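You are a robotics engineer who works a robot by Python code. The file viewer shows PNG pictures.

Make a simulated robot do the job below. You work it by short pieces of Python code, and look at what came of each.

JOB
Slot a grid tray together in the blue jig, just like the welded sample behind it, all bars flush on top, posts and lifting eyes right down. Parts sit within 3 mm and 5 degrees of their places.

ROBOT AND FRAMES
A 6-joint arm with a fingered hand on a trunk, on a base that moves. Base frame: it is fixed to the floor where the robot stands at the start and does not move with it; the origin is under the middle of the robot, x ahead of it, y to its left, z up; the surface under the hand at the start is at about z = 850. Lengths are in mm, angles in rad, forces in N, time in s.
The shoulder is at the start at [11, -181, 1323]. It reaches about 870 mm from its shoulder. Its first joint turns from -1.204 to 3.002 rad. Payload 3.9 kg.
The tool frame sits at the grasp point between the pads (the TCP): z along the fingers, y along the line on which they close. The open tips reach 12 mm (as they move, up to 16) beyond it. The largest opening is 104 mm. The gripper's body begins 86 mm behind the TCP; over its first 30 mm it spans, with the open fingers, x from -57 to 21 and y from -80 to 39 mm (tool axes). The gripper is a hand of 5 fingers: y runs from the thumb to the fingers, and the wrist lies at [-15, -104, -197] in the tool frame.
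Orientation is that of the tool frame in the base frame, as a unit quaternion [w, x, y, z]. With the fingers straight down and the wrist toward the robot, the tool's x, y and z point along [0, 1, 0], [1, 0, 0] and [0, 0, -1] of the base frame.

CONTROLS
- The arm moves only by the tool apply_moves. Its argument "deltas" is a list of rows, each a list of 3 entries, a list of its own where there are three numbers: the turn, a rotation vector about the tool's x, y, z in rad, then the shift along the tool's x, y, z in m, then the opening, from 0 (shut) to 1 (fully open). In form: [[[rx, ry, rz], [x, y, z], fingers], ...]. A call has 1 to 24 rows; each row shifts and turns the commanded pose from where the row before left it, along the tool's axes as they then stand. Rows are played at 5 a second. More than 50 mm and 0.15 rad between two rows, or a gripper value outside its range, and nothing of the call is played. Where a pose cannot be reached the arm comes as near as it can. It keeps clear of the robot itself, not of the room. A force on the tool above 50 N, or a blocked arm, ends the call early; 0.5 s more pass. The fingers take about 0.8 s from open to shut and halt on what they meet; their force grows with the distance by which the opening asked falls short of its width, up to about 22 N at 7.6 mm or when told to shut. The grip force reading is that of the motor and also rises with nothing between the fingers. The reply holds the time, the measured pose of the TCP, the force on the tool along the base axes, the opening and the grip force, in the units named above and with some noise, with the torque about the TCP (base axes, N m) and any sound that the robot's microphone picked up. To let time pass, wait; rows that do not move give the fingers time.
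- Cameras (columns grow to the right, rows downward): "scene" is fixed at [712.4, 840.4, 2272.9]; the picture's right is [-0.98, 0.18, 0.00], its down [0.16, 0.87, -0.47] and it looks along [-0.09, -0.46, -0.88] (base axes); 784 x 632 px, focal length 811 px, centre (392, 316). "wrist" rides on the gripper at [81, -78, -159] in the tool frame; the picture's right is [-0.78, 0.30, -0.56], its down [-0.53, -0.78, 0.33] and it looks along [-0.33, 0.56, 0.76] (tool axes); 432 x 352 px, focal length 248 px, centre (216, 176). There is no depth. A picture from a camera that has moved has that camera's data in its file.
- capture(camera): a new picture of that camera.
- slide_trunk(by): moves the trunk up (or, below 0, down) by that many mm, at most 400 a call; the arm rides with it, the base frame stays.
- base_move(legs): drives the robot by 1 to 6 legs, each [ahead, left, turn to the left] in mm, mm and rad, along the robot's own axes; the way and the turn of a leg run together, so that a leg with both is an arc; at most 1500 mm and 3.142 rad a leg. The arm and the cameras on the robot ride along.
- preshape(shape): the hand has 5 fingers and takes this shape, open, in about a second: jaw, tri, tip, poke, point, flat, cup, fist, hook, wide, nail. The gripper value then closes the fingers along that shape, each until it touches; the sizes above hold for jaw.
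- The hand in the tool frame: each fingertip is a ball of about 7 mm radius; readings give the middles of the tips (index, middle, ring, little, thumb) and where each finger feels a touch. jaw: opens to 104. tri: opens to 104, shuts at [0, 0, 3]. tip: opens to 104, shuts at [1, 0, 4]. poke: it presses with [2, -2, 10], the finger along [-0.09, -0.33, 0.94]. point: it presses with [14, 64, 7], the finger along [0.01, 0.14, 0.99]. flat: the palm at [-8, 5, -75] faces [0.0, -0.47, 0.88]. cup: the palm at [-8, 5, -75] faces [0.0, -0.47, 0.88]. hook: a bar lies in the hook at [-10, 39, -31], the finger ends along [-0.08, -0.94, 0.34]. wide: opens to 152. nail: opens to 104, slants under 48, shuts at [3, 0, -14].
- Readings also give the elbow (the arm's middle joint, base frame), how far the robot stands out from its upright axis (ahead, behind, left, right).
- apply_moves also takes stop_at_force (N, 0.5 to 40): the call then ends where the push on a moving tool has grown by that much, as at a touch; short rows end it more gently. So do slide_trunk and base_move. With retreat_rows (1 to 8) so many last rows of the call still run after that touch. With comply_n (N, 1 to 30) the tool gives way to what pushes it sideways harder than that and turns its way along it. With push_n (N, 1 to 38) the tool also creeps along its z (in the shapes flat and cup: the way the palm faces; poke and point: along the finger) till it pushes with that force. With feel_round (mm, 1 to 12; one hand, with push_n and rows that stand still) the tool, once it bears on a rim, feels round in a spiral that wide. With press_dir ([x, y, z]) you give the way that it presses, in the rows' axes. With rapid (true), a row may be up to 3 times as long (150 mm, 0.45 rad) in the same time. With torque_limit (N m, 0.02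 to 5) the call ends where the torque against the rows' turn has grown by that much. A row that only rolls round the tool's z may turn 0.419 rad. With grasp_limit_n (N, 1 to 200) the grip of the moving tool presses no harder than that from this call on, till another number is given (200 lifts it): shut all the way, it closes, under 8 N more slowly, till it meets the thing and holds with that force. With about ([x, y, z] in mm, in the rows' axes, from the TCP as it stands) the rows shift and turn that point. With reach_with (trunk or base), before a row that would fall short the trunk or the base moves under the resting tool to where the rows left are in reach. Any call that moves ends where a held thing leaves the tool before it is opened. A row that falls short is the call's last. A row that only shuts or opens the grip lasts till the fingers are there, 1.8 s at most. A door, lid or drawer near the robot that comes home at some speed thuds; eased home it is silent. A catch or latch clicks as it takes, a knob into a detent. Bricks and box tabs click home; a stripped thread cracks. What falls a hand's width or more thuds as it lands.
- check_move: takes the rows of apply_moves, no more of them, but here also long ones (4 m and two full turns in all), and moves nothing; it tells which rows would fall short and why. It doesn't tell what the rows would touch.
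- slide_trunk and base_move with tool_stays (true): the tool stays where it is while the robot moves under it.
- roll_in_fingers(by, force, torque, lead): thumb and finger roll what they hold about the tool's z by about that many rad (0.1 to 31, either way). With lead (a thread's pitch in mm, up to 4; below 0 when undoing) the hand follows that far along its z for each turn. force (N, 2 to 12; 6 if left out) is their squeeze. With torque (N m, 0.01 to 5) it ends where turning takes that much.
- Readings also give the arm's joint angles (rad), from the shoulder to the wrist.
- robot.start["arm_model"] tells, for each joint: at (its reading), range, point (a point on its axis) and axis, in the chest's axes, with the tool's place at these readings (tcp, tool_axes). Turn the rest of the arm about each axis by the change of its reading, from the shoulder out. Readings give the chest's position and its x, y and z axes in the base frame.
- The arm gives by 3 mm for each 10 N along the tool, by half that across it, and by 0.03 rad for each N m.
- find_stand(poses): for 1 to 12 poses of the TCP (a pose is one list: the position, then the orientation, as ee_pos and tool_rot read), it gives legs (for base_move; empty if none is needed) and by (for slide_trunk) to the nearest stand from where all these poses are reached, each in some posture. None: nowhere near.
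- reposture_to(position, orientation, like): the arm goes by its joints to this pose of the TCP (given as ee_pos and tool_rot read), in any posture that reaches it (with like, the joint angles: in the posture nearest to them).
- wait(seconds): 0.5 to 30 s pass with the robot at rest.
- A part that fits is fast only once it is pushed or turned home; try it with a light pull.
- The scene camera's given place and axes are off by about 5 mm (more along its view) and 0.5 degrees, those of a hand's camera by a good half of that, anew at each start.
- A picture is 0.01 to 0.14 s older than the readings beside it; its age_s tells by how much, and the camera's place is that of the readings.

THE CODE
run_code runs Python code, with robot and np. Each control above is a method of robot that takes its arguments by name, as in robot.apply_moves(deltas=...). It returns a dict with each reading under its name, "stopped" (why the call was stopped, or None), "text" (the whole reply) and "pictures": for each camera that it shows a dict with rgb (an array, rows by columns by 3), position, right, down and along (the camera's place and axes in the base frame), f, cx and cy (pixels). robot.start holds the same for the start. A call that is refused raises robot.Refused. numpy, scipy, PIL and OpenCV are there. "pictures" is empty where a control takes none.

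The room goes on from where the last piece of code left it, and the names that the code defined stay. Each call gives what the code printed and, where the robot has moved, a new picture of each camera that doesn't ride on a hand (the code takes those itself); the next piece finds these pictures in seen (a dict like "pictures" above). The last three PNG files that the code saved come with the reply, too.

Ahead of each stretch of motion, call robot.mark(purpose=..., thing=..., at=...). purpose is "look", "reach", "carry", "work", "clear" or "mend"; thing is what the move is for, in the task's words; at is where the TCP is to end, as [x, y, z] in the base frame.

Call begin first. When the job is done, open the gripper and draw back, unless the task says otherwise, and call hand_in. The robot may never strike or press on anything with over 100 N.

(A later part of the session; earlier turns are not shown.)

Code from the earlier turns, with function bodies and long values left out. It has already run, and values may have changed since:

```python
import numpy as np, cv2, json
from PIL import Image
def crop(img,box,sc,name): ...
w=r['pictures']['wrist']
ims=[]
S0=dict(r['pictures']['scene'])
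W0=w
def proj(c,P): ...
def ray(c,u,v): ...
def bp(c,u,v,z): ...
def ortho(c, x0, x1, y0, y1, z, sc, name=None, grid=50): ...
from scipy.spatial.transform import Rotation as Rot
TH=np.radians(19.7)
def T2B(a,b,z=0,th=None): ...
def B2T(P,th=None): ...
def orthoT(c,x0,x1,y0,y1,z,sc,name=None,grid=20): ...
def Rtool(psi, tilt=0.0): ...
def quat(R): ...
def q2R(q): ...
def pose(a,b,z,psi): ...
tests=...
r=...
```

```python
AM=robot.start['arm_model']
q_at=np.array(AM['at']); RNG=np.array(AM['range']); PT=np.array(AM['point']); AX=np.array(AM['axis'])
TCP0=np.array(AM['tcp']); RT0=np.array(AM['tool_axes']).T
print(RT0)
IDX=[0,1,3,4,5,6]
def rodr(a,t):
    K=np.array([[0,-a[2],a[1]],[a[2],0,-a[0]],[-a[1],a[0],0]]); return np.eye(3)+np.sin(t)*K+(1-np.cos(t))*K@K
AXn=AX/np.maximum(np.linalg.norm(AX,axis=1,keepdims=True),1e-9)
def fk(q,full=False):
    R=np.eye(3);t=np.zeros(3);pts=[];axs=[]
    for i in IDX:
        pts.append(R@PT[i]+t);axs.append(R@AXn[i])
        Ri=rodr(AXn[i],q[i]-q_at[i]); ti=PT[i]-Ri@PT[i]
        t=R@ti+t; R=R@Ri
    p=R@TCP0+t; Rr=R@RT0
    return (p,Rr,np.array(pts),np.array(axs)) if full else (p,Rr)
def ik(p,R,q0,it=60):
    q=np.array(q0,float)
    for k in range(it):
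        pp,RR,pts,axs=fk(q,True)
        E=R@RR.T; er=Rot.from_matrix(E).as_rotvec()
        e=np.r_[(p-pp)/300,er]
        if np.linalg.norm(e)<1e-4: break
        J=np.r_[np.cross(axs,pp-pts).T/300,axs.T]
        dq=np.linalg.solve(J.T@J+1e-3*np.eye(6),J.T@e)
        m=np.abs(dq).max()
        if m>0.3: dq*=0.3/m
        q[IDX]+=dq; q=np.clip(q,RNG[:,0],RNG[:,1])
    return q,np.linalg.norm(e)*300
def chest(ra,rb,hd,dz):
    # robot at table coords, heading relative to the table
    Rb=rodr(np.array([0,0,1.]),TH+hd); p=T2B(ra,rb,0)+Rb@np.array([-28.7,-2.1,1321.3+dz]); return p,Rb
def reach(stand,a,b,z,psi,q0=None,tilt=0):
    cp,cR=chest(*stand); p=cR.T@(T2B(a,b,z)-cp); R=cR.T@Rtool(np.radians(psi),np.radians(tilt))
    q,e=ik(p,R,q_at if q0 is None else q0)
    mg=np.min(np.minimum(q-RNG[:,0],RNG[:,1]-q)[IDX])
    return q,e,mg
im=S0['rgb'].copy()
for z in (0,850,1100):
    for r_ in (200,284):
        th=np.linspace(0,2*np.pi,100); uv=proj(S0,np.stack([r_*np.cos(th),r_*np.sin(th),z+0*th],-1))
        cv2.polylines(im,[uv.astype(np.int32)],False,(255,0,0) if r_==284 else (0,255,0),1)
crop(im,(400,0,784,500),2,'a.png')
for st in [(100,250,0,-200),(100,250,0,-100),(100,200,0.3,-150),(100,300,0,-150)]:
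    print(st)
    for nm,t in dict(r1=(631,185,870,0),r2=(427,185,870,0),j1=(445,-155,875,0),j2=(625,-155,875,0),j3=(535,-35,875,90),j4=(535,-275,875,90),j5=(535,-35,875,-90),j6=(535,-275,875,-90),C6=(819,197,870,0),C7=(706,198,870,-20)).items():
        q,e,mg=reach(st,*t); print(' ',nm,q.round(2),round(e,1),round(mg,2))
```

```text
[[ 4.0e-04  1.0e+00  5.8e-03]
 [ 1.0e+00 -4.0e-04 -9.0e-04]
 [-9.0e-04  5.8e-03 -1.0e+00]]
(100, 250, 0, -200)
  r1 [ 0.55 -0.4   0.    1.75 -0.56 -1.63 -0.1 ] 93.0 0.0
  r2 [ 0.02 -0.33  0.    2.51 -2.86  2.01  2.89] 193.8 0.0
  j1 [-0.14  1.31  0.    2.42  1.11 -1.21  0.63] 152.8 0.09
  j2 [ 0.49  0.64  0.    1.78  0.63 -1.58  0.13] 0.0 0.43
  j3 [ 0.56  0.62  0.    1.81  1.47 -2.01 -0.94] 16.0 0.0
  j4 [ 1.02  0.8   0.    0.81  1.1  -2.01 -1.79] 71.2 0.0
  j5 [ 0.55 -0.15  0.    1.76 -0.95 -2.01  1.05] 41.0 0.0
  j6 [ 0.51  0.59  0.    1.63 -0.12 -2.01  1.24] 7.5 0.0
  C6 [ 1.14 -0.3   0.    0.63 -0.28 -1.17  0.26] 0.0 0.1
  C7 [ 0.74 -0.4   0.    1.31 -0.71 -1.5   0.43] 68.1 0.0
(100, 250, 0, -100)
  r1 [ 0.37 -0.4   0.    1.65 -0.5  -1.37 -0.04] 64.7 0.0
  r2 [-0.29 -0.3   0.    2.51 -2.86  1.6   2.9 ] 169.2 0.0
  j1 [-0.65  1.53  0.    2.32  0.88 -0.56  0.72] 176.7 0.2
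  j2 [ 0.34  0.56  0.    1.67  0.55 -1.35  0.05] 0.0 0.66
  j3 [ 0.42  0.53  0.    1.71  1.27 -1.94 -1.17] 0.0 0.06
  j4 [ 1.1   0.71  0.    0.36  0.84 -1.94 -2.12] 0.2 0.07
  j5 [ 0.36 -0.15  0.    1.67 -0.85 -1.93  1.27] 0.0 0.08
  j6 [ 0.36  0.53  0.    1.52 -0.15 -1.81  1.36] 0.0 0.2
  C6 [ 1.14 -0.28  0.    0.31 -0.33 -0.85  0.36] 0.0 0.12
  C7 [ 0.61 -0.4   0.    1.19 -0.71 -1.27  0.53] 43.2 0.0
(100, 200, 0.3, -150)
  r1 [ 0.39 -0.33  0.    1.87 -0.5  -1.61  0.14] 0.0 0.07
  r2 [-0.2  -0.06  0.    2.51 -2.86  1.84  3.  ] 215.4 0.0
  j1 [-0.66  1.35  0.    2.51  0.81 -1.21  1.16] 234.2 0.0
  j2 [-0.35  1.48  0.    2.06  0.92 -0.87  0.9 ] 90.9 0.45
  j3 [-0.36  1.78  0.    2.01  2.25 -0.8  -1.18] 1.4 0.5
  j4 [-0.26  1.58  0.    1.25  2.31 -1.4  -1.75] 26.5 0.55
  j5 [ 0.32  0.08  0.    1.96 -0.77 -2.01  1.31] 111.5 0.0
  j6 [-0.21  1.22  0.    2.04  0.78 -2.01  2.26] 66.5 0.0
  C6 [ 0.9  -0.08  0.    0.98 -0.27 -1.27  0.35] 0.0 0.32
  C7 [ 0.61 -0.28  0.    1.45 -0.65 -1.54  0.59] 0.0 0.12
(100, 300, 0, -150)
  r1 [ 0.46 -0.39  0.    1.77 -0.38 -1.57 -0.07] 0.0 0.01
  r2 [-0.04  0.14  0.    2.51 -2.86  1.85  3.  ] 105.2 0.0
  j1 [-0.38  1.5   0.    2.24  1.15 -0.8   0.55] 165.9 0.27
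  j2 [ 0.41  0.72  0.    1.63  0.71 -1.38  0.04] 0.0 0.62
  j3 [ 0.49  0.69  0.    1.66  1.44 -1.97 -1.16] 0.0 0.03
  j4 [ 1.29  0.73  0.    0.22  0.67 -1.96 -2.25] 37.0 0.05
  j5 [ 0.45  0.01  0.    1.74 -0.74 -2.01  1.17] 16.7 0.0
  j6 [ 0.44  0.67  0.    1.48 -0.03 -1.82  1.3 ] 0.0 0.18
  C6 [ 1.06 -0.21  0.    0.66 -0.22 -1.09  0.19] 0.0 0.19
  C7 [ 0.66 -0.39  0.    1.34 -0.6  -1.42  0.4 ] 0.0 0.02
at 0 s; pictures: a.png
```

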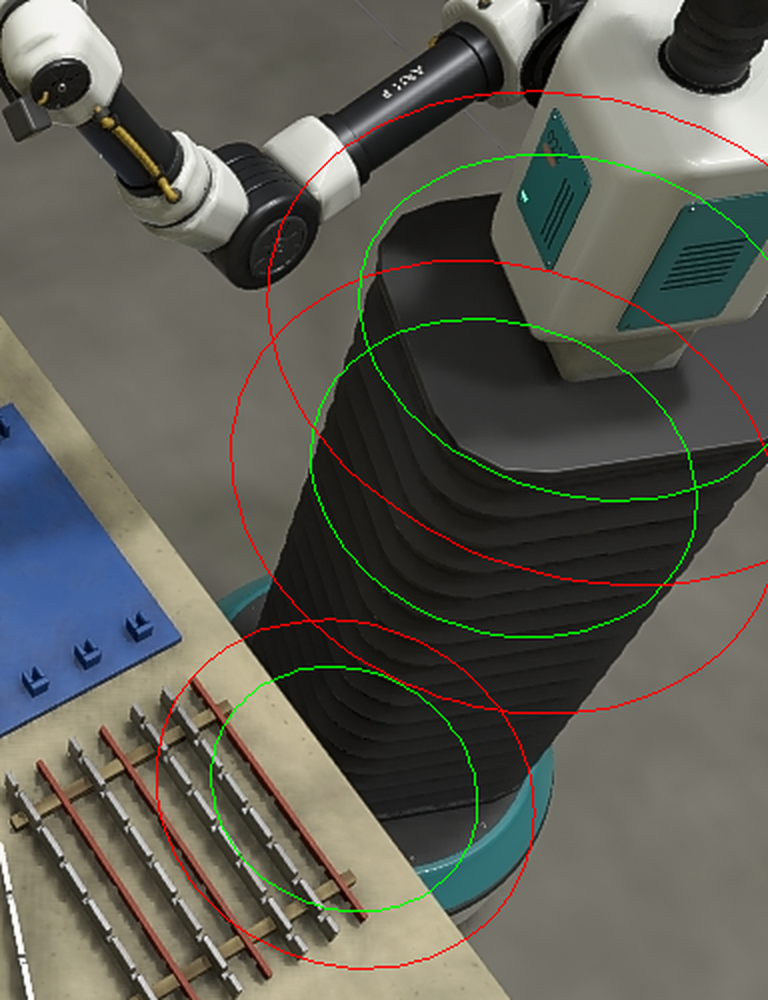

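```python
import time
def rodrB(a,t):
    K=np.array([[0,-a[2],a[1]],[a[2],0,-a[0]],[-a[1],a[0],0]]); return np.eye(3)+np.sin(t)[:,None,None]*K+(1-np.cos(t))[:,None,None]*(K@K)
def fkB(q):
    n=len(q);R=np.tile(np.eye(3),(n,1,1));t=np.zeros((n,3));pts=[];axs=[]
    for i in IDX:
        pts.append(R@PT[i]+t);axs.append(R@AXn[i])
        Ri=rodrB(AXn[i],q[:,i]-q_at[i]); ti=PT[i]-Ri@PT[i]
        t=np.einsum('nij,nj->ni',R,ti)+t; R=R@Ri
    return R@TCP0+t,R@RT0,np.stack(pts,1),np.stack(axs,1)
def ikB(p,R,q0,it=35):
    q=np.array(q0,float)
    for k in range(it):
        pp,RR,pts,axs=fkB(q)
        E=R@RR.transpose(0,2,1)
        v=np.stack([E[:,2,1]-E[:,1,2],E[:,0,2]-E[:,2,0],E[:,1,0]-E[:,0,1]],1)/2
        s=np.linalg.norm(v,axis=1);c=(np.trace(E,axis1=1,axis2=2)-1)/2
        er=v*(np.arctan2(s,c)/np.maximum(s,1e-9))[:,None]
        e=np.c_[(p-pp)/300,er]
        J=np.concatenate([np.cross(axs,pp[:,None]-pts)/300,axs],2).transpose(0,2,1)
        JT=J.transpose(0,2,1)
        dq=np.linalg.solve(JT@J+2e-3*np.eye(6),JT@e[...,None])[...,0]
        m=np.abs(dq).max(1,keepdims=True); dq*=np.minimum(1,0.35/np.maximum(m,1e-9))
        q[:,IDX]+=dq; q=np.clip(q,RNG[:,0]-0.3*(RNG[:,1]>0),RNG[:,1]+0.3*(RNG[:,1]>0))
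    return q,np.linalg.norm(e,axis=1)*300,pts
QS=np.array([0.5,0.2,0,1.5,0,-1.4,0.])
def margins(stands,targets):
    P=[];RR=[];Q=[]
    Rts=[Rtool(np.radians(t[3]),np.radians(t[4]) if len(t)>4 else 0) for t in targets]; Pts=[T2B(*t[:3]) for t in targets]
    for st in stands:
        cp,cR=chest(*st)
        for t,Rt,Pt in zip(targets,Rts,Pts):
            P.append(cR.T@(Pt-cp));RR.append(cR.T@Rt); q=QS.copy(); q[6]=-np.radians(t[3])+st[2]; Q.append(q)
    q,e,pts=ikB(np.array(P),np.array(RR),np.array(Q))
    M=np.minimum(q-RNG[:,0],RNG[:,1]-q); M[:,3]=np.minimum(M[:,3],q[:,3]-0.35)
    mg=M[:,IDX].min(1); mg=np.where(e>1,-e/100-0.3,mg)
    return mg.reshape(len(stands),len(targets)),q.reshape(len(stands),len(targets),7),pts.reshape(len(stands),len(targets),6,3)
import itertools
def search(targets,ras,rbs,hds,dzs,top=6):
    st=list(itertools.product(ras,rbs,hds,dzs)); t0=time.time()
    mg,q,_=margins(st,targets); m=mg.min(1); o=np.argsort(-m)[:top]
    for i in o: print(st[i],mg[i].round(2))
    print('t',time.time()-t0)
    return st,mg
tg=[(631,185,870,0),(422,185,870,0),(445,-155,875,0),(625,-155,875,0),(631,185,940,0),(422,185,940,0),(445,-155,940,0)]
search(tg,[-100,-50,0,50,100],[100,200,300,400],[-0.3,0,0.3,0.6],[-200,-100,0]);
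```

```text
(-100, 200, 0.3, 0) [-0.03  0.13  0.83 -0.06  0.35  0.09  0.67]
(-50, 300, 0, -200) [ 0.17 -0.12  0.59  0.25  0.17 -0.12  0.44]
(0, 300, 0, 0) [ 0.18 -0.05  0.85  0.19  0.16 -0.13  0.7 ]
(-100, 100, 0.3, -100) [ 0.   -0.16  0.51  0.73  0.2  -0.2   0.41]
(-100, 100, 0.3, -200) [ 0.19 -0.22  0.38  0.57  0.19 -0.22  0.3 ]
(0, 300, 0, -100) [ 0.15 -0.17  0.63  0.62  0.13 -0.23  0.54]
t 0.7165675163269043
at 0 s; pictures: none, as the robot has not moved
```

```python
print('rack+jig')
search(tg,[-100,-60,-20,20,60,100],[100,150,200,250,300,350,400,450],[-0.3,-0.15,0,0.15,0.3,0.45,0.6],[-200,-100,-50,0]);
print('jig cross +90')
tg2=[(535,-35,875,90),(535,-275,875,90),(535,-35,930,90),(535,-275,930,90)]
search(tg2,[0,50,100,150],[-200,-100,0,100,200,300],[-0.6,-0.3,0,0.3,0.6],[-200,-100,0]);
print('jig cross -90')
tg3=[(535,-35,875,-90),(535,-275,875,-90),(535,-35,930,-90),(535,-275,930,-90)]
search(tg3,[0,50,100,150],[-200,-100,0,100,200,300],[-0.6,-0.3,0,0.3,0.6],[-200,-100,0]);
for nm,t in dict(C1=(770,-486,870,90),C2=(837,-582,870,90),C3=(819,-698,870,90),C1m=(770,-486,870,-90),C2m=(837,-582,870,-90),C3m=(819,-698,870,-90),P2=(935,-615,920,40),P3=(943,-725,920,0),C6=(819,197,870,0)).items():
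    print(nm); search([t],[100,130,160],np.arange(-900,500,100),[-0.3,0,0.3,0.6,0.9],[-300,-200,-100,0],top=3)
```

```text
rack+jig
(100, 400, -0.15, 0) [0.2  0.14 0.93 0.27 0.17 0.07 0.78]
(60, 400, -0.15, -100) [0.18 0.06 0.84 0.28 0.17 0.02 0.75]
(-100, 250, 0.15, -200) [0.27 0.   0.68 0.21 0.27 0.   0.53]
(-60, 250, 0.15, -50) [ 0.26 -0.    0.74  0.36  0.25 -0.06  0.61]
(-100, 200, 0.3, 0) [-0.03  0.13  0.83 -0.06  0.35  0.09  0.67]
(-100, 150, 0.3, -50) [ 0.08 -0.02  0.65  0.53  0.27 -0.07  0.52]
t 3.0741751194000244
jig cross +90
(100, 200, 0.3, 0) [0.69 0.47 0.59 0.56]
(100, 100, 0.3, 0) [0.45 0.74 0.42 0.69]
(0, -100, 0.6, 0) [0.51 0.87 0.4  0.72]
(0, -200, 0.6, 0) [0.46 0.74 0.38 0.67]
(50, 100, 0.3, 0) [0.39 0.49 0.33 0.52]
(50, -200, 0.6, 0) [0.39 0.59 0.32 0.47]
t 0.4811544418334961
jig cross -90
(50, 300, 0, 0) [0.35 0.5  0.22 0.52]
(0, 200, 0, 0) [0.21 0.45 0.2  0.45]
(50, 200, 0, 0) [0.18 0.48 0.16 0.33]
(100, 300, 0, 0) [0.29 0.56 0.16 0.41]
(150, 300, 0, 0) [0.26 0.5  0.12 0.35]
(100, 200, 0, 0) [0.14 0.39 0.12 0.24]
t 0.4451110363006592
C1
(160, np.int64(-500), 0.9, 0) [0.96]
(130, np.int64(-500), 0.9, 0) [0.9]
(130, np.int64(-500), 0.9, -100) [0.9]
t 0.3833749294281006
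C2
(160, np.int64(-600), 0.9, 0) [0.78]
(130, np.int64(-500), 0.9, -200) [0.78]
(160, np.int64(-500), 0.9, 0) [0.76]
t 0.3594498634338379
C3
(160, np.int64(-700), 0.9, -100) [0.91]
(160, np.int64(-600), 0.9, 0) [0.86]
(160, np.int64(-700), 0.9, 0) [0.86]
t 0.36010003089904785
C1m
(100, np.int64(-100), 0.9, 0) [0.66]
(160, np.int64(100), 0.6, -100) [0.66]
(130, np.int64(100), 0.6, -200) [0.64]
t 0.3357369899749756
C2m
(160, np.int64(-200), 0.9, 0) [0.63]
(100, np.int64(-200), 0.9, -100) [0.47]
(130, np.int64(-200), 0.9, 0) [0.42]
t 0.34456634521484375
C3m
(130, np.int64(-300), 0.9, 0) [0.59]
(160, np.int64(-200), 0.9, 0) [0.49]
(160, np.int64(-300), 0.9, 0) [0.48]
t 0.356978178024292
P2
(160, np.int64(-600), 0.9, -100) [0.89]
(130, np.int64(-500), 0.9, -200) [0.87]
(160, np.int64(-600), 0.9, 0) [0.81]
t 0.3651547431945801
P3
(160, np.int64(-600), 0.9, 0) [0.92]
(130, np.int64(-600), 0.9, -200) [0.91]
(130, np.int64(-600), 0.9, -100) [0.91]
t 0.3433225154876709
C6
(130, np.int64(400), 0.6, 0) [1.02]
(160, np.int64(400), 0.6, 0) [0.98]
(100, np.int64(300), 0.9, 0) [0.95]
t 0.38426876068115234
at 0 s; pictures: none, as the robot has not moved
```

```python
def search2(groups,ras,rbs,hds,dzs,top=6):
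    # groups: list of lists of alternative target-sets
    flat=[t for g in groups for alt in g for t in alt]
    st=list(itertools.product(ras,rbs,hds,dzs)); t0=time.time()
    mg,q,_=margins(st,flat); k=0; G=[];A=[]
    for g in groups:
        al=[]
        for alt in g:
            al.append(mg[:,k:k+len(alt)].min(1)); k+=len(alt)
        G.append(np.max(al,0)); A.append(np.argmax(al,0))
    G=np.array(G).T;A=np.array(A).T; m=G.min(1); o=np.argsort(-m)[:top]
    for i in o: print([float(x) for x in st[i]],G[i].round(2),A[i])
    print('t',round(time.time()-t0,1))
def two(a,b,z,psi,up=60): return [[(a,b,z,p),(a,b,z+up,p)] for p in (psi,psi-180 if psi>0 else psi+180)]
gR=[two(770,-486,870,90),two(837,-582,870,90),two(819,-698,870,90),two(663,-641,870,0),two(412,-585,870,0),two(535,-275,875,90),two(535,-115,875,90)]
print('R cross'); search2(gR,[100,150],[-600,-500,-400,-300,-200,-100],[0.3,0.6,0.9,1.2,1.5],[-200,-100,0])
gL=[two(631,185,870,0),two(422,185,870,0),two(445,-155,875,0),two(625,-155,875,0)]
print('L long'); search2(gL,[-50,0,50,100,150],[-200,-100,0,100,200,300,400],[0,0.3,0.6,0.9,1.2,1.5],[-100,0])
gL2=[two(819,197,870,0),two(706,198,870,-20),two(535,-35,875,90),two(535,-75,875,90)]
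print('L cross'); search2(gL2,[0,50,100,150],[-200,-100,0,100,200,300,400],[0,0.3,0.6,0.9,1.2,1.5],[-100,0])
```

```text
R cross
[150.0, -600.0, 0.9, 0.0] [ 0.7   0.72  0.77 -0.02 -0.15  0.18  0.07] [0 0 0 1 1 0 0]
[100.0, -600.0, 0.9, -100.0] [ 0.49  0.45  0.67 -0.22  0.01  0.19  0.15] [0 0 0 1 1 0 0]
[150.0, -400.0, 0.6, 0.0] [ 0.52  0.21  0.22 -0.25 -0.09  0.18 -0.1 ] [0 1 1 1 0 0 0]
[150.0, -600.0, 0.9, -100.0] [ 0.59  0.66 -0.29  0.02 -0.13  0.14  0.04] [0 0 1 1 1 0 0]
[150.0, -500.0, 0.9, 0.0] [ 0.87  0.68  0.3  -0.31 -0.23  0.34  0.12] [0 0 0 1 0 0 0]
[100.0, -500.0, 0.9, 0.0] [ 0.8  -0.32  0.16  0.05 -0.08  0.41  0.25] [0 1 1 1 0 0 0]
t 2.1
L long
[-50.0, -100.0, 0.9, 0.0] [0.15 0.09 0.07 0.71] [0 0 1 0]
[0.0, -200.0, 1.2, 0.0] [0.34 0.22 0.03 0.03] [0 0 0 1]
[50.0, -200.0, 1.2, 0.0] [0.55 0.09 0.02 0.23] [0 0 0 1]
[0.0, -200.0, 0.9, -100.0] [ 0.07 -0.11 -0.    0.27] [0 0 0 0]
[-50.0, 0.0, 0.6, 0.0] [ 0.23 -0.11  0.25  0.78] [0 0 0 0]
[100.0, -200.0, 0.9, 0.0] [ 0.16 -0.02 -0.12  0.39] [0 1 0 0]
t 2.7
L cross
[100.0, 400.0, 0.3, 0.0] [0.48 0.61 0.61 0.47] [0 0 0 0]
[100.0, 300.0, 0.3, 0.0] [0.42 0.36 0.75 0.63] [0 0 0 0]
[50.0, 300.0, 0.3, -100.0] [0.26 0.4  0.59 0.55] [0 0 0 0]
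[50.0, 400.0, 0.3, -100.0] [0.32 0.43 0.4  0.25] [0 0 0 0]
[150.0, 400.0, 0.0, 0.0] [0.35 0.23 0.2  0.16] [0 0 0 1]
[100.0, 200.0, 0.3, 0.0] [0.14 0.15 0.58 0.66] [0 0 0 0]
t 2.2
at 0 s; pictures: none, as the robot has not moved
```

```python
ST={'last':robot.start}
def cur():
    r=ST['last']; return np.array(r['ee_pos'],float),q2R(r['tool_rot'])
def curchest():
    r=ST['last']; return np.array(r['chest position'],float),np.array(r['chest axes'],float).T
def emu(stand,targets):
    cp,cR=chest(*stand); cp0,cR0=curchest(); p,R=cur(); rows=[]
    U,_,Vt=np.linalg.svd(cR0); cR0=U@Vt
    for t in targets:
        P=cp0+cR0@(cR.T@(T2B(*t[:3])-cp)); Rn=cR0@cR.T@Rtool(np.radians(t[3]))
        rows.append([Rot.from_matrix(R.T@Rn).as_rotvec().tolist(),(R.T@(P-p)/1000).tolist(),0.3]); p,R=P,Rn
    return robot.check_move(deltas=rows)['text']
st,mg=search(tg,[0,25,50,75,100,125],[300,325,350,375,400,425,450],[-0.3,-0.2,-0.1,0,0.1],[-50,0,30],top=10);
path=[(631,185,940,0),(631,185,870,0),(422,185,940,0),(422,185,870,0),(445,-155,940,0),(445,-155,875,0),(625,-155,875,0)]
for s_ in [(100,400,-0.15,0),(50,375,-0.1,0),(25,350,-0.05,0)]:
    print(s_,emu(s_,path))
    mg,q,pts=margins([s_],path); cp,cR=chest(*s_)
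    print(q[0].round(2)); print(B2T(pts[0,:,2]@cR.T+cp).round())
```

```text
(125, 425, -0.1, 30) [0.32 0.34 0.9  0.19 0.31 0.15 0.54]
(100, 400, -0.1, 30) [0.26 0.22 0.98 0.14 0.24 0.16 0.81]
(125, 425, -0.2, 0) [0.21 0.22 0.99 0.13 0.18 0.14 0.84]
(100, 425, -0.2, -50) [0.19 0.18 0.94 0.11 0.17 0.12 0.82]
(25, 350, 0, 0) [0.26 0.12 0.9  0.09 0.25 0.05 0.75]
(50, 350, 0, 30) [0.26 0.12 0.91 0.27 0.24 0.05 0.74]
(125, 425, -0.2, -50) [0.19 0.18 0.87 0.46 0.17 0.05 0.75]
(125, 450, -0.2, -50) [0.26 0.18 0.97 0.15 0.25 0.04 0.85]
(125, 400, -0.2, 30) [0.16 0.12 0.98 0.22 0.12 0.03 0.81]
(0, 300, 0.1, 30) [0.28 0.09 0.87 0.25 0.27 0.01 0.71]
t 1.74448561668396
(100, 400, -0.15, 0) would fall short: row 1, 2, 3, 4, 5 (row 1: the arm would meet the robot's body; short by 296.0 mm and 0.122 rad; another posture of the arm reaches the last pose; with reach_with the robot looks for a place from which the rows are in reach)
fingertips at the last pose, as now bent (base frame): [[658.0, -456.0, 871.0], [661.0, -473.0, 870.0], [664.0, -489.0, 874.0], [664.0, -505.0, 893.0], [543.0, -479.0, 872.0]]
[[ 0.42 -0.23  0.    1.59 -0.13 -1.37 -0.14]
 [ 0.36 -0.2   0.    1.44 -0.11 -1.16 -0.13]
 [-0.14 -0.33  0.    2.33 -0.15 -1.54 -0.35]
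 [-0.24 -0.26  0.    2.17 -0.08 -1.29 -0.3 ]
 [-0.19  1.15  0.    1.73  1.13 -0.81 -0.  ]
 [-0.09  0.92  0.    1.58  1.03 -0.86 -0.19]
 [ 0.82  0.46  0.    0.62  0.69 -0.96 -0.66]]
[[ 249.  269. 1040.]
 [ 233.  262. 1030.]
 [  84.  327. 1009.]
 [  48.  310. 1005.]
 [  41.  -81. 1185.]
 [  55.  -44. 1120.]
 [ 295.   37. 1144.]]
(50, 375, -0.1, 0) would fall short: row 1, 2, 3, 4, 5, 7 (row 1: the arm would meet the robot's body; short by 276.0 mm and 0.087 rad; the last pose is in reach with the trunk moved by -150.0 mm; with reach_with the robot looks for a place from which the rows are in reach)
fingertips at the last pose, as now bent (base frame): [[681.0, -458.0, 871.0], [684.0, -475.0, 870.0], [686.0, -492.0, 874.0], [685.0, -507.0, 893.0], [566.0, -476.0, 872.0]]
[[ 0.53 -0.21  0.    1.4  -0.16 -1.29 -0.06]
 [ 0.49 -0.19  0.    1.24 -0.15 -1.09 -0.04]
 [-0.04 -0.38  0.    2.2  -0.23 -1.5  -0.3 ]
 [-0.13 -0.31  0.    2.05 -0.17 -1.27 -0.24]
 [-0.04  1.    0.    1.7   0.99 -0.96  0.01]
 [ 0.01  0.82  0.    1.55  0.91 -0.93 -0.15]
 [ 1.07  0.42  0.    0.2   0.65 -0.79 -0.76]]
[[ 236.  244. 1059.]
 [ 225.  238. 1049.]
 [  72.  312. 1014.]
 [  40.  293. 1006.]
 [  36.  -86. 1142.]
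 [  49.  -52. 1098.]
 [ 290.   31. 1175.]]
(25, 350, -0.05, 0) would fall short: row 1, 2, 3, 4, 5, 7 (row 1: the arm would meet the robot's body; short by 251.0 mm and 0.035 rad; the last pose is in reach with the trunk moved by -150.0 mm; with reach_with the robot looks for a place from which the rows are in reach)
fingertips at the last pose, as now bent (base frame): [[681.0, -466.0, 871.0], [683.0, -483.0, 869.0], [684.0, -500.0, 873.0], [683.0, -515.0, 892.0], [565.0, -478.0, 872.0]]
[[ 0.58 -0.21  0.    1.32 -0.18 -1.25  0.  ]
 [ 0.54 -0.19  0.    1.14 -0.18 -1.05  0.03]
 [ 0.   -0.41  0.    2.14 -0.3  -1.47 -0.26]
 [-0.09 -0.34  0.    1.99 -0.23 -1.25 -0.19]
 [-0.06  0.99  0.    1.73  0.93 -0.96  0.1 ]
 [-0.01  0.81  0.    1.58  0.84 -0.93 -0.05]
 [ 1.05  0.42  0.    0.24  0.61 -0.77 -0.68]]
[[ 230.  225. 1067.]
 [ 221.  219. 1059.]
 [  62.  298. 1019.]
 [  33.  277. 1009.]
 [  31. -109. 1139.]
 [  41.  -74. 1095.]
 [ 285.   18. 1180.]]
at 0 s; pictures: scene
```

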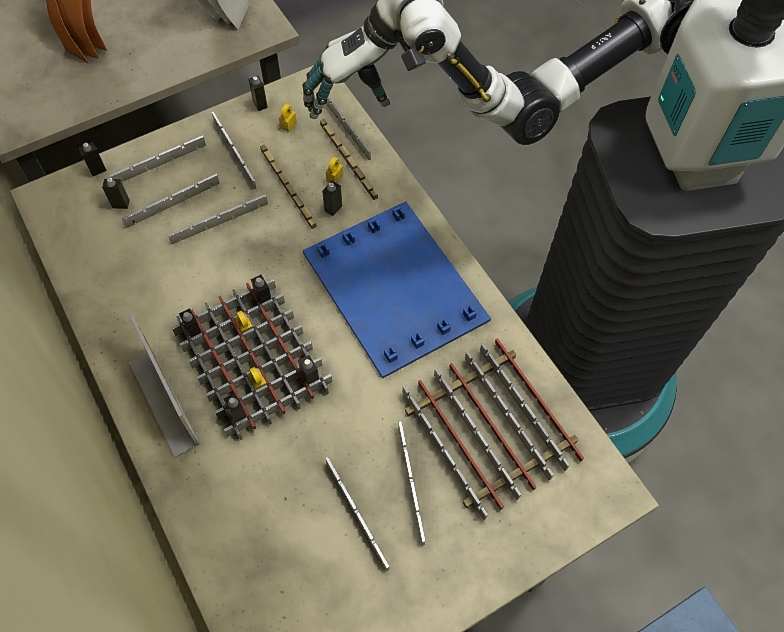

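```python
def colclear(pts):
    # pts (...,6,3) in chest axes; clearance of upper arm/forearm from column (rounded box)
    segs=[(1,2,[0.6,0.8,1.0]),(2,4,[0.25,0.5,0.75,1.0])]
    out=[]
    for i,j,ts in segs:
        for t in ts:
            p=pts[...,i,:]*(1-t)+pts[...,j,:]*t
            x=p[...,0]-28.7;y=p[...,1];z=p[...,2]+1321-1085
            dx=np.maximum(np.abs(x)-110,0);dy=np.maximum(np.abs(y)-110,0)
            dh=np.maximum(np.hypot(dx,dy)-70,0)
            out.append(np.hypot(dh,np.maximum(z,0)))
    return np.min(out,0)
_m0=margins
def margins(stands,targets):
    mg,q,pts=_m0(stands,targets)
    return np.minimum(mg,(colclear(pts)-75)/200),q,pts
# calibrate the clearance against check_move
for s_ in [(100,400,-0.15,0),(50,400,0,0),(0,400,0,0),(-50,400,0,0),(0,350,0.2,0),(0,300,0.3,0),(-50,250,0.3,-100),(-50,200,0.5,-100),(0,200,0.5,0)]:
    for t in [(631,185,870,0),(491,185,870,0),(422,185,870,0)]:
        mg,q,pts=_m0([s_],[t]); tx=emu(s_,[t])
        print(s_,t[0],round(float(mg[0,0]),2),round(float(colclear(pts)[0,0])),tx.split('\n')[0][:90])
```

```text
(100, 400, -0.15, 0) 631 0.2 0 would fall short: row 1 (row 1: the arm would meet the robot's body; short by 368.0 mm and
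(100, 400, -0.15, 0) 491 0.16 0 would fall short: row 1 (row 1: the arm would meet the robot's body; short by 423.0 mm and
(100, 400, -0.15, 0) 422 0.14 0 would fall short: row 1 (row 1: the arm would meet the robot's body; short by 459.0 mm and
(50, 400, 0, 0) 631 0.37 6 every row is in reach
(50, 400, 0, 0) 491 0.35 0 would fall short: row 1 (row 1: the arm would meet the robot's body; short by 416.0 mm and
(50, 400, 0, 0) 422 0.33 0 would fall short: row 1 (row 1: the arm would meet the robot's body; short by 454.0 mm and
(0, 400, 0, 0) 631 0.37 40 every row is in reach
(0, 400, 0, 0) 491 0.36 0 would fall short: row 1 (row 1: the arm would meet the robot's body; short by 385.0 mm and
(0, 400, 0, 0) 422 0.34 0 would fall short: row 1 (row 1: the arm would meet the robot's body; short by 426.0 mm and
(-50, 400, 0, 0) 631 0.28 100 every row is in reach
(-50, 400, 0, 0) 491 0.36 0 every row is in reach
(-50, 400, 0, 0) 422 0.35 0 would fall short: row 1 (row 1: the arm would meet the robot's body; short by 399.0 mm and
(0, 350, 0.2, 0) 631 0.49 31 every row is in reach
(0, 350, 0.2, 0) 491 0.44 10 would fall short: row 1 (row 1: the arm would meet the robot's body; short by 413.0 mm and
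(0, 350, 0.2, 0) 422 0.38 0 would fall short: row 1 (row 1: the arm would meet the robot's body; short by 456.0 mm and
(0, 300, 0.3, 0) 631 0.49 26 every row is in reach
(0, 300, 0.3, 0) 491 0.38 0 would fall short: row 1 (row 1: the arm would meet the robot's body; short by 428.0 mm and
(0, 300, 0.3, 0) 422 0.28 0 would fall short: row 1 (row 1: the arm would meet the robot's body; short by 462.0 mm and
(-50, 250, 0.3, -100) 631 0.41 58 every row is in reach
(-50, 250, 0.3, -100) 491 0.26 0 would fall short: row 1 (row 1: the arm would meet the robot's body; short by 297.0 mm and
(-50, 250, 0.3, -100) 422 0.12 0 would fall short: row 1 (row 1: the arm would meet the robot's body; short by 340.0 mm and
(-50, 200, 0.5, -100) 631 0.55 62 every row is in reach
(-50, 200, 0.5, -100) 491 0.38 0 would fall short: row 1 (row 1: the arm would meet the robot's body; short by 301.0 mm and
(-50, 200, 0.5, -100) 422 0.2 0 would fall short: row 1 (row 1: the arm would meet the robot's body; short by 364.0 mm and
(0, 200, 0.5, 0) 631 0.49 25 every row is in reach
(0, 200, 0.5, 0) 491 0.29 0 would fall short: row 1 (row 1: the arm would meet the robot's body; short by 438.0 mm and
(0, 200, 0.5, 0) 422 0.11 0 would fall short: row 1 (row 1: the arm would meet the robot's body; short by 464.0 mm and
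at 0 s; pictures: scene
```

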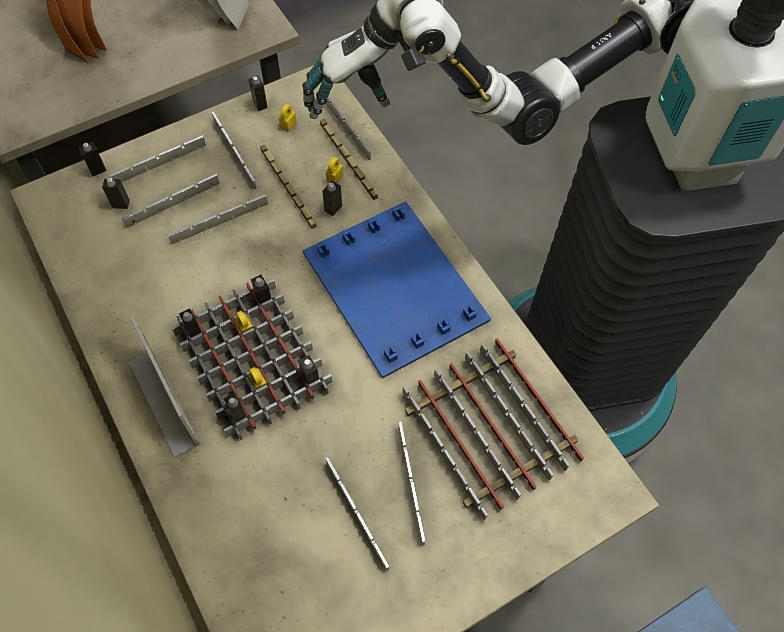

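```python
def colclear(pts):
    segs=[(1,2,[0.6,0.8,1.0]),(2,4,[0.25,0.5,0.75,1.0])]
    out=[]
    for i,j,ts in segs:
        for t in ts:
            p=pts[...,i,:]*(1-t)+pts[...,j,:]*t
            x=p[...,0]-28.7;y=p[...,1];z=p[...,2]+1321-1085
            dx=np.maximum(np.abs(x)-110,0);dy=np.maximum(np.abs(y)-110,0)
            dh=np.hypot(dx,dy)-70
            out.append(np.where((dh>0)|(z>0),np.hypot(np.maximum(dh,0),np.maximum(z,0)),np.maximum(dh,z)))
    return np.min(out,0)
def margins(stands,targets):
    mg,q,pts=_m0(stands,targets)
    dz=np.array([s[3] for s in stands])[:,None]
    ez=pts[:,:,2,2]+1321+dz
    return np.minimum(np.minimum(mg,(colclear(pts)-15)/200),(ez-950)/200),q,pts
tg=[(631,185,870,0),(456,185,870,0),(422,185,865,0),(445,-155,875,0),(625,-155,875,0),(631,185,930,0),(422,185,930,0),(445,-155,930,0)]
search(tg,[-160,-120,-80,-40,0,40],[100,150,200,250,300,350,400,450],[-0.3,-0.15,0,0.15,0.3,0.45,0.6],[-300,-200,-100,0],top=10);
```

```text
(-80, 200, 0.15, -100) [ 0.19 -0.22 -0.22  0.19  0.49  0.18 -0.19  0.34]
(-120, 100, 0.3, -200) [-0.02 -0.22 -0.25 -0.23  0.08  0.05 -0.16 -0.12]
(-120, 150, 0.3, -100) [-0.   -0.11 -0.25  0.3   0.48  0.23 -0.12  0.52]
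(-80, 100, 0.3, -100) [ 0.18 -0.16 -0.21  0.15  0.25  0.17 -0.26  0.35]
(-80, 250, 0, -200) [ 0.11 -0.26 -0.27 -0.24  0.05  0.11 -0.23 -0.13]
(40, 350, -0.15, -100) [ 0.07 -0.28 -0.26  0.3   0.46  0.06 -0.25  0.45]
(-80, 100, 0.3, -200) [ 0.17 -0.24 -0.28  0.08 -0.1   0.17 -0.29  0.25]
(-40, 100, 0.3, 0) [ 0.17 -0.27 -0.24  0.48  0.47  0.15 -0.29  0.4 ]
(0, 300, 0, -100) [ 0.15 -0.3  -0.27  0.5   0.44  0.14 -0.23  0.55]
(-80, 200, 0.15, -200) [ 0.14 -0.3  -0.3  -0.03  0.13  0.17 -0.21  0.08]
t 4.43995475769043
at 0 s; pictures: none, as the robot has not moved
```

```python
SEEDS=[np.array([0.5,0.2,0,1.5,0,-1.4,0.]),np.array([0.0,1.1,0,1.6,1.0,-0.9,0.]),np.array([0.3,1.7,0,1.6,1.9,-1.0,0.])]
def wrap(x): return (x+np.pi)%(2*np.pi)-np.pi
def margins(stands,targets,seeds=SEEDS[:2]):
    Rts=np.array([Rtool(np.radians(t[3]),np.radians(t[4]) if len(t)>4 else 0) for t in targets]); Pts=np.array([T2B(*t[:3]) for t in targets])
    P=[];RR=[];Y=[]
    for st in stands:
        cp,cR=chest(*st); P.append((Pts-cp)@cR); RR.append(cR.T@Rts); Y.append([wrap(-np.radians(t[3])+st[2]) for t in targets])
    P=np.concatenate(P);RR=np.concatenate(RR);Y=np.concatenate(Y); dz=np.repeat([s[3] for s in stands],len(targets))
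    W=P+RR@np.array([-15,-104,-197.]); ok=np.linalg.norm(W-PT[1],axis=1)<660
    best=np.full(len(P),-2.);bq=np.zeros((len(P),7));bp_=np.zeros((len(P),6,3)); ii=np.where(ok)[0]
    for sd in seeds:
        Q=np.tile(sd,(len(ii),1));Q[:,6]=Y[ii]
        q,e,pts=ikB(P[ii],RR[ii],Q,it=30)
        M=np.minimum(q-RNG[:,0],RNG[:,1]-q); M[:,3]=np.minimum(M[:,3],q[:,3]-0.35)
        mg=M[:,IDX].min(1); mg=np.minimum(np.minimum(mg,(colclear(pts)-15)/200),(pts[:,2,2]+1321+dz[ii]-950)/200)
        mg=np.where(e>1,-e/100-0.5,mg); u=mg>best[ii]
        best[ii[u]]=mg[u];bq[ii[u]]=q[u];bp_[ii[u]]=pts[u]
    n,m=len(stands),len(targets)
    return best.reshape(n,m),bq.reshape(n,m,7),bp_.reshape(n,m,6,3)
for psi in (0,180):
    t_=[(631,185,870,psi),(422,185,865,psi),(445,-155,875,psi),(625,-155,875,psi)]
    print(psi); search(t_,[-150,-100,-50,0,50,100,150],np.arange(-500,601,100).tolist(),[-0.9,-0.6,-0.3,0,0.3,0.6,0.9,1.2,1.5,1.8,2.1],[-100,0],top=6);
```

```text
0
(0, -200, 0.9, -100) [ 0.07 -0.08 -0.01  0.05]
(50, -300, 1.2, -100) [ 0.07  0.1  -0.13  0.35]
(-50, 300, 0.3, 0) [ 0.19 -0.14  0.41  0.21]
(-100, 100, 0.3, -100) [ 0.   -0.16  0.09  0.33]
(50, -200, 0.9, -100) [ 0.24 -0.2  -0.12 -0.02]
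(100, 400, 0, 0) [-0.13 -0.21  0.44  0.57]
t 3.4918251037597656
180
(150, 0, 0.6, 0) [ 0.06 -0.26  0.06 -0.27]
(150, -100, 0.9, 0) [-0.55 -0.18  0.17  0.13]
(150, 100, 0.3, 0) [-0.12 -0.29 -0.65 -0.65]
(100, -100, 0.9, -100) [-0.6  -0.86 -0.78  0.03]
(100, 0, 0.9, 0) [-0.03 -0.28 -0.89  0.28]
(150, 0, 0.9, 0) [-0.15 -0.52 -0.92  0.51]
t 2.08725643157959
at 0 s; pictures: none, as the robot has not moved
```

```python
def grp(prs,psi=0):
    o=[]
    for ra,ja in prs: o+=[(ra,185,870,psi),(ra,185,925,psi),(ja,-155,872,psi),(ja,-155,925,psi)]
    return o
for prs in ([(631,625),(561,565)],[(491,505),(456,445)],[(597,595),(527,535)],[(422,475)]):
    print(prs); search(grp(prs),[-240,-200,-160,-120,-80,-40,0],[200,250,300,350,400,450],[0,0.15,0.3,0.45],[-100,0],top=5);
```

```text
[(631, 625), (561, 565)]
(-120, 200, 0.3, -100) [0.26 0.36 0.31 0.46 0.21 0.28 0.32 0.39]
(0, 350, 0.3, 0) [0.2  0.24 0.47 0.68 0.19 0.22 0.88 0.95]
(-80, 250, 0.15, -100) [0.27 0.26 0.27 0.43 0.14 0.2  0.31 0.38]
(-80, 250, 0.45, 0) [0.29 0.32 0.43 0.65 0.13 0.16 0.89 1.04]
(-40, 350, 0.45, 0) [0.44 0.49 0.13 0.52 0.37 0.43 0.77 0.4 ]
t 1.1265525817871094
[(491, 505), (456, 445)]
(0, 450, 0.15, 0) [0.3  0.34 0.55 0.75 0.31 0.36 0.87 0.57]
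(-80, 400, 0.3, 0) [0.34 0.38 0.48 0.7  0.32 0.37 0.86 0.29]
(-240, 200, 0.3, -100) [0.35 0.35 0.31 0.46 0.27 0.32 0.32 0.39]
(-120, 350, 0.3, 0) [0.2  0.23 0.47 0.68 0.19 0.23 0.88 0.95]
(-200, 250, 0.15, -100) [0.25 0.25 0.27 0.43 0.18 0.21 0.31 0.38]
t 1.7045636177062988
[(597, 595), (527, 535)]
(0, 400, 0.3, 0) [0.37 0.41 0.37 0.62 0.32 0.37 0.82 0.65]
(-80, 300, 0.45, 0) [0.31 0.35 0.49 0.7  0.28 0.33 0.91 0.59]
(-40, 350, 0.3, 0) [0.2  0.24 0.35 0.6  0.19 0.23 0.83 0.98]
(-120, 250, 0.45, 0) [0.31 0.34 0.3  0.56 0.14 0.17 0.83 0.99]
(-160, 200, 0.45, -100) [0.42 0.48 0.49 0.6  0.11 0.18 0.45 0.57]
t 1.292435884475708
[(422, 475)]
(-120, 400, 0.45, 0) [0.53 0.49 0.54 0.69]
(-160, 350, 0.45, 0) [0.36 0.42 0.56 0.76]
(-40, 450, 0.3, 0) [0.49 0.35 0.61 0.71]
(-120, 400, 0.3, 0) [0.32 0.37 0.37 0.62]
(-80, 400, 0.3, 0) [0.32 0.37 0.7  0.88]
t 0.862727165222168
at 0 s; pictures: none, as the robot has not moved
```

```python
for prs in ([(631,625),(456,445)],[(597,595),(422,475)]):
    print(prs); search(grp(prs),[-100,-80,-60,-40,-20,0,20],[325,350,375,400,425,450],[0.15,0.22,0.3,0.38,0.45],[-80,-40,0],top=6);
```

```text
[(631, 625), (456, 445)]
(-20, 325, 0.15, 0) [ 0.1   0.12 -0.52  0.41 -0.28 -0.32  0.85 -0.51]
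(-60, 325, 0.15, -80) [ 0.31  0.37 -0.61  0.11 -0.25 -0.2   0.81 -0.59]
(-40, 325, 0.15, -40) [ 0.19  0.23 -0.54  0.32 -0.27 -0.3   0.86 -0.62]
(-40, 325, 0.22, 0) [ 0.17  0.19 -0.62  0.3  -0.11 -0.12  0.74 -0.81]
(20, 425, 0.15, -40) [ 0.23  0.27 -0.73  0.12  0.08  0.11 -0.56 -0.9 ]
(20, 400, 0.22, 0) [ 0.23  0.26 -0.54  0.42  0.26  0.29 -0.53 -0.91]
t 2.823357582092285
[(597, 595), (422, 475)]
(-60, 350, 0.22, -40) [0.18 0.22 0.01 0.41 0.01 0.02 0.89 0.87]
(-20, 375, 0.15, -40) [ 0.09  0.13  0.32  0.54 -0.01 -0.    0.92  0.79]
(-40, 350, 0.22, 0) [ 0.11  0.14  0.11  0.48 -0.02 -0.01  0.99  0.8 ]
(0, 375, 0.15, 0) [ 0.04  0.06  0.33  0.59 -0.03 -0.03  0.96  0.75]
(-80, 325, 0.22, -80) [ 0.23  0.29  0.28  0.47 -0.15 -0.11  0.71  0.91]
(-60, 325, 0.22, -40) [ 0.14  0.18  0.37  0.57 -0.14 -0.15  0.86  0.86]
t 2.8777036666870117
at 0 s; pictures: none, as the robot has not moved
```

```python
crop(S0['rgb'],(484,400,784,632),4,'a.png')
for z in (0,200,400,600,800,900):
    print(z,[B2T(bp(S0,u,v,z)).round()[:2] for u,v in [(705,588),(641,626),(738,631)]])
print('table corners',[B2T(bp(S0,u,v,850)).round()[:2] for u,v in [(659,505),(447,630),(11,189),(340,68)]])
```

```text
0 [array([ 30., 642.]), array([240., 631.]), array([ 27., 770.])]
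200 [array([111., 634.]), array([303., 624.]), array([109., 751.])]
400 [array([193., 626.]), array([365., 617.]), array([190., 731.])]
600 [array([274., 618.]), array([428., 610.]), array([272., 712.])]
800 [array([355., 610.]), array([491., 603.]), array([353., 693.])]
900 [array([396., 606.]), array([523., 600.]), array([394., 683.])]
table corners [array([352., 458.]), array([787., 445.]), array([1125., -796.]), array([ 337., -749.])]
at 0 s; pictures: a.png
```

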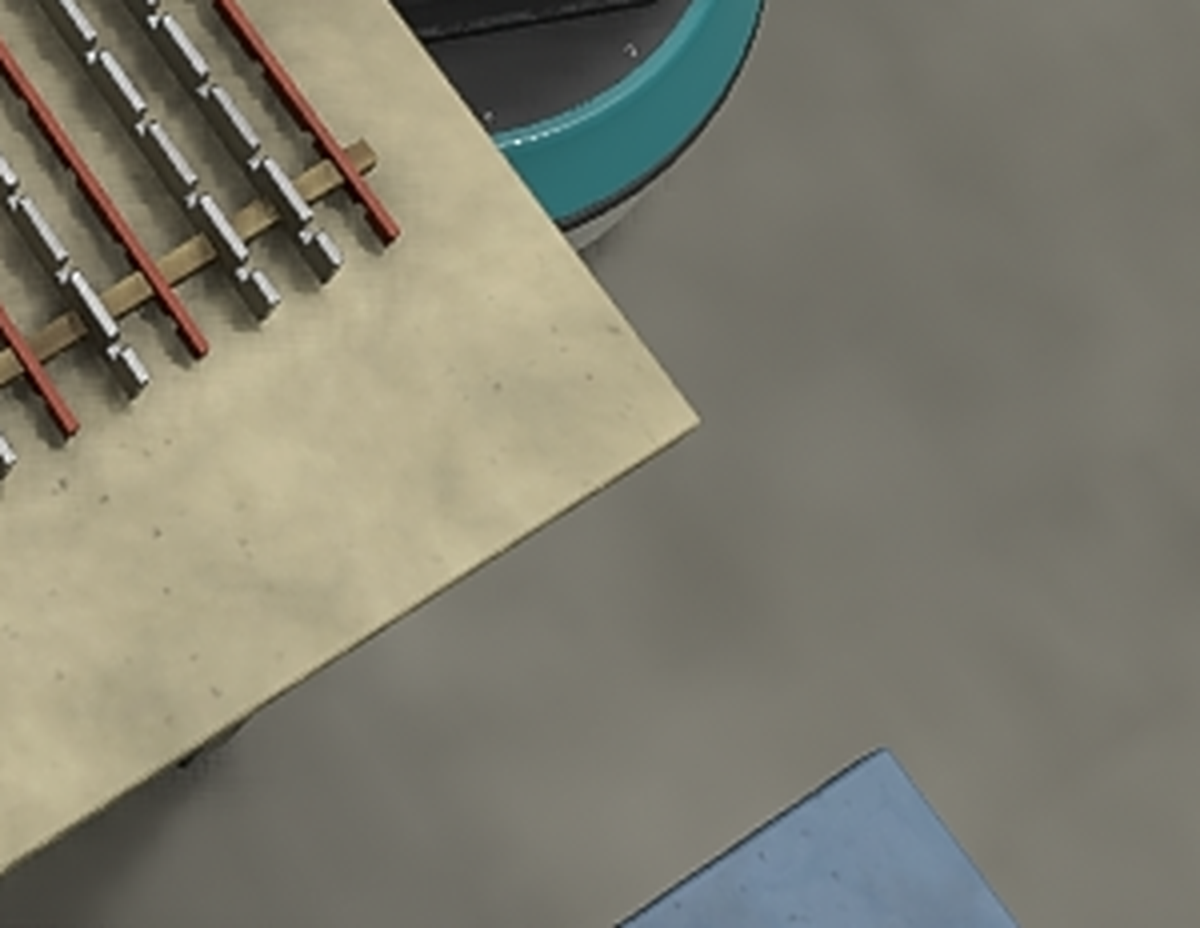

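```python
cs=[robot.capture(camera='wrist')['pictures']['wrist'] for i in range(8)]
for c in cs: print(c['position'],c['right'],c['along'],c['age_s'])
print(np.std([c['rgb'].astype(float) for c in cs],0).mean())
p,R=cur()
Rc=np.stack([np.mean([c[k] for c in cs],0) for k in ('right','down','along')],1); pc=np.mean([c['position'] for c in cs],0)
print(R.T@(pc-p)); print((R.T@Rc).T)
import sys,os; print(os.cpu_count(),sys.version)
for m in ('numba','torch','jax','matplotlib','skimage','mujoco'):
    try: __import__(m); print(m,'ok')
    except Exception as e: print(m,'no')
```

```text
[ 524.8   -1.7 1424.6] [ 0.2967 -0.7763  0.5562] [ 0.5553 -0.3336 -0.7617] 0.042
[ 524.8   -1.7 1424.6] [ 0.2967 -0.7763  0.5562] [ 0.5553 -0.3336 -0.7617] 0.042
[ 524.8   -1.7 1424.6] [ 0.2967 -0.7763  0.5562] [ 0.5553 -0.3336 -0.7617] 0.042
[ 524.8   -1.7 1424.6] [ 0.2967 -0.7763  0.5562] [ 0.5553 -0.3336 -0.7617] 0.042
[ 524.8   -1.7 1424.6] [ 0.2967 -0.7763  0.5562] [ 0.5553 -0.3336 -0.7617] 0.042
[ 524.8   -1.7 1424.6] [ 0.2967 -0.7763  0.5562] [ 0.5553 -0.3336 -0.7617] 0.042
[ 524.8   -1.7 1424.6] [ 0.2967 -0.7763  0.5562] [ 0.5553 -0.3336 -0.7617] 0.042
[ 524.8   -1.7 1424.6] [ 0.2967 -0.7763  0.5562] [ 0.5553 -0.3336 -0.7617] 0.042
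3.341620722288002
[  79.82586669  -79.12586669 -159.57549382]
[[-0.77551222  0.29591222 -0.55771657]
 [-0.53546997 -0.77643003  0.33244149]
 [-0.33467648  0.55637648  0.76044119]]
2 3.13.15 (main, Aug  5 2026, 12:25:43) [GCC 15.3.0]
numba no
torch no
jax no
matplotlib no
skimage no
mujoco ok
at 0 s; pictures: none, as the robot has not moved
```

```python
from scipy.spatial.transform import Slerp
VIEWS=[]
def upd(r,show=True):
    ST['last']=r
    if show:
        p=B2T(np.array(r['ee_pos'],float)); R=q2R(r['tool_rot'])
        print('t',r['t'],'T',p.round(1),'psi',round(np.degrees(np.arctan2(R[1,1],R[0,1])-TH),2),'tilt',(np.degrees(R[2,:2])).round(2),'F',r['force'],'M',r['ft_torque'],'w',r['gripper_width'],'g',r['grasp_force'],'stop',r['stopped'])
        for ln in r['text'].split('\n'):
            if not any(ln.startswith(k) for k in ('t:','ee_pos','tool_rot','force:','ft_torque','gripper_width','grasp_force','shape','fingertips','joint angles','elbow','trunk travel','robot x','stands out','chest')): print('   >',ln)
    return r
def snap(tag='',n=4,scene=False):
    cam='scene' if scene else 'wrist'
    cs=[robot.capture(camera=cam)['pictures'][cam] for i in range(n)]
    c=dict(cs[-1]); c['rgb']=np.mean([x['rgb'].astype(np.float32) for x in cs],0).round().astype(np.uint8)
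    c['tag']=tag;c['cam']=cam;c['r']={k:v for k,v in ST['last'].items() if k not in('pictures','text')}
    c['spread']=float(np.ptp([x['position'] for x in cs],axis=0).max())
    VIEWS.append(c); return c
W0=dict(cs[-1]); W0['rgb']=np.mean([x['rgb'].astype(np.float32) for x in cs],0).round().astype(np.uint8)
W0.update(tag='start',cam='wrist',r={k:v for k,v in robot.start.items() if k not in('pictures','text')}); S0.update(tag='start',cam='scene',r=W0['r'])
VIEWS+= [S0,W0]
def standnow():
    x,y,h=ST['last']['robot x, y, heading']; t=B2T(np.array([x,y,0.])); return (t[0],t[1],h-TH,ST['last']['chest position'][2]-1321.3)
def leg_to(ra,rb,hd,frm=None):
    a0,b0,h0=(standnow() if frm is None else frm)[:3]; dth=hd-h0
    d=np.array([ra-a0,rb-b0]); t=-(h0+dth/2); d=np.array([[np.cos(t),-np.sin(t)],[np.sin(t),np.cos(t)]])@d
    d/=np.sinc(dth/2/np.pi); return [float(d[0]),float(d[1]),float(dth)]
lg=leg_to(-80,400,0.3); print(lg)
robot.mark(purpose='reach',thing='grey long bar in the rack',at=T2B(521,501,1265).tolist())
r=upd(robot.base_move(legs=[lg])); print(standnow(),r['joint angles'])
c=snap('stand1'); crop(c['rgb'],(0,0,432,352),3,'a.png')
```

```text
[-91.15100912584842, 406.4546938198926, 0.6428298626428829]
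t 3.5 T [ 518.1  505.7 1264.9] psi 17.48 tilt [0.15 0.05] F [-0.1, 0.2, 0.3] M [0.0, 0.01, -0.03] w 103.6 g 0.0 stop None
(np.float64(-81.8246352532186), np.float64(399.78170176444763), np.float64(0.3021701373571171), 1.400000000000091) [1.159, -0.365, 0.0, 1.393, -0.335, -1.915, 0.068]
at 3 s; pictures: scene, a.png
```

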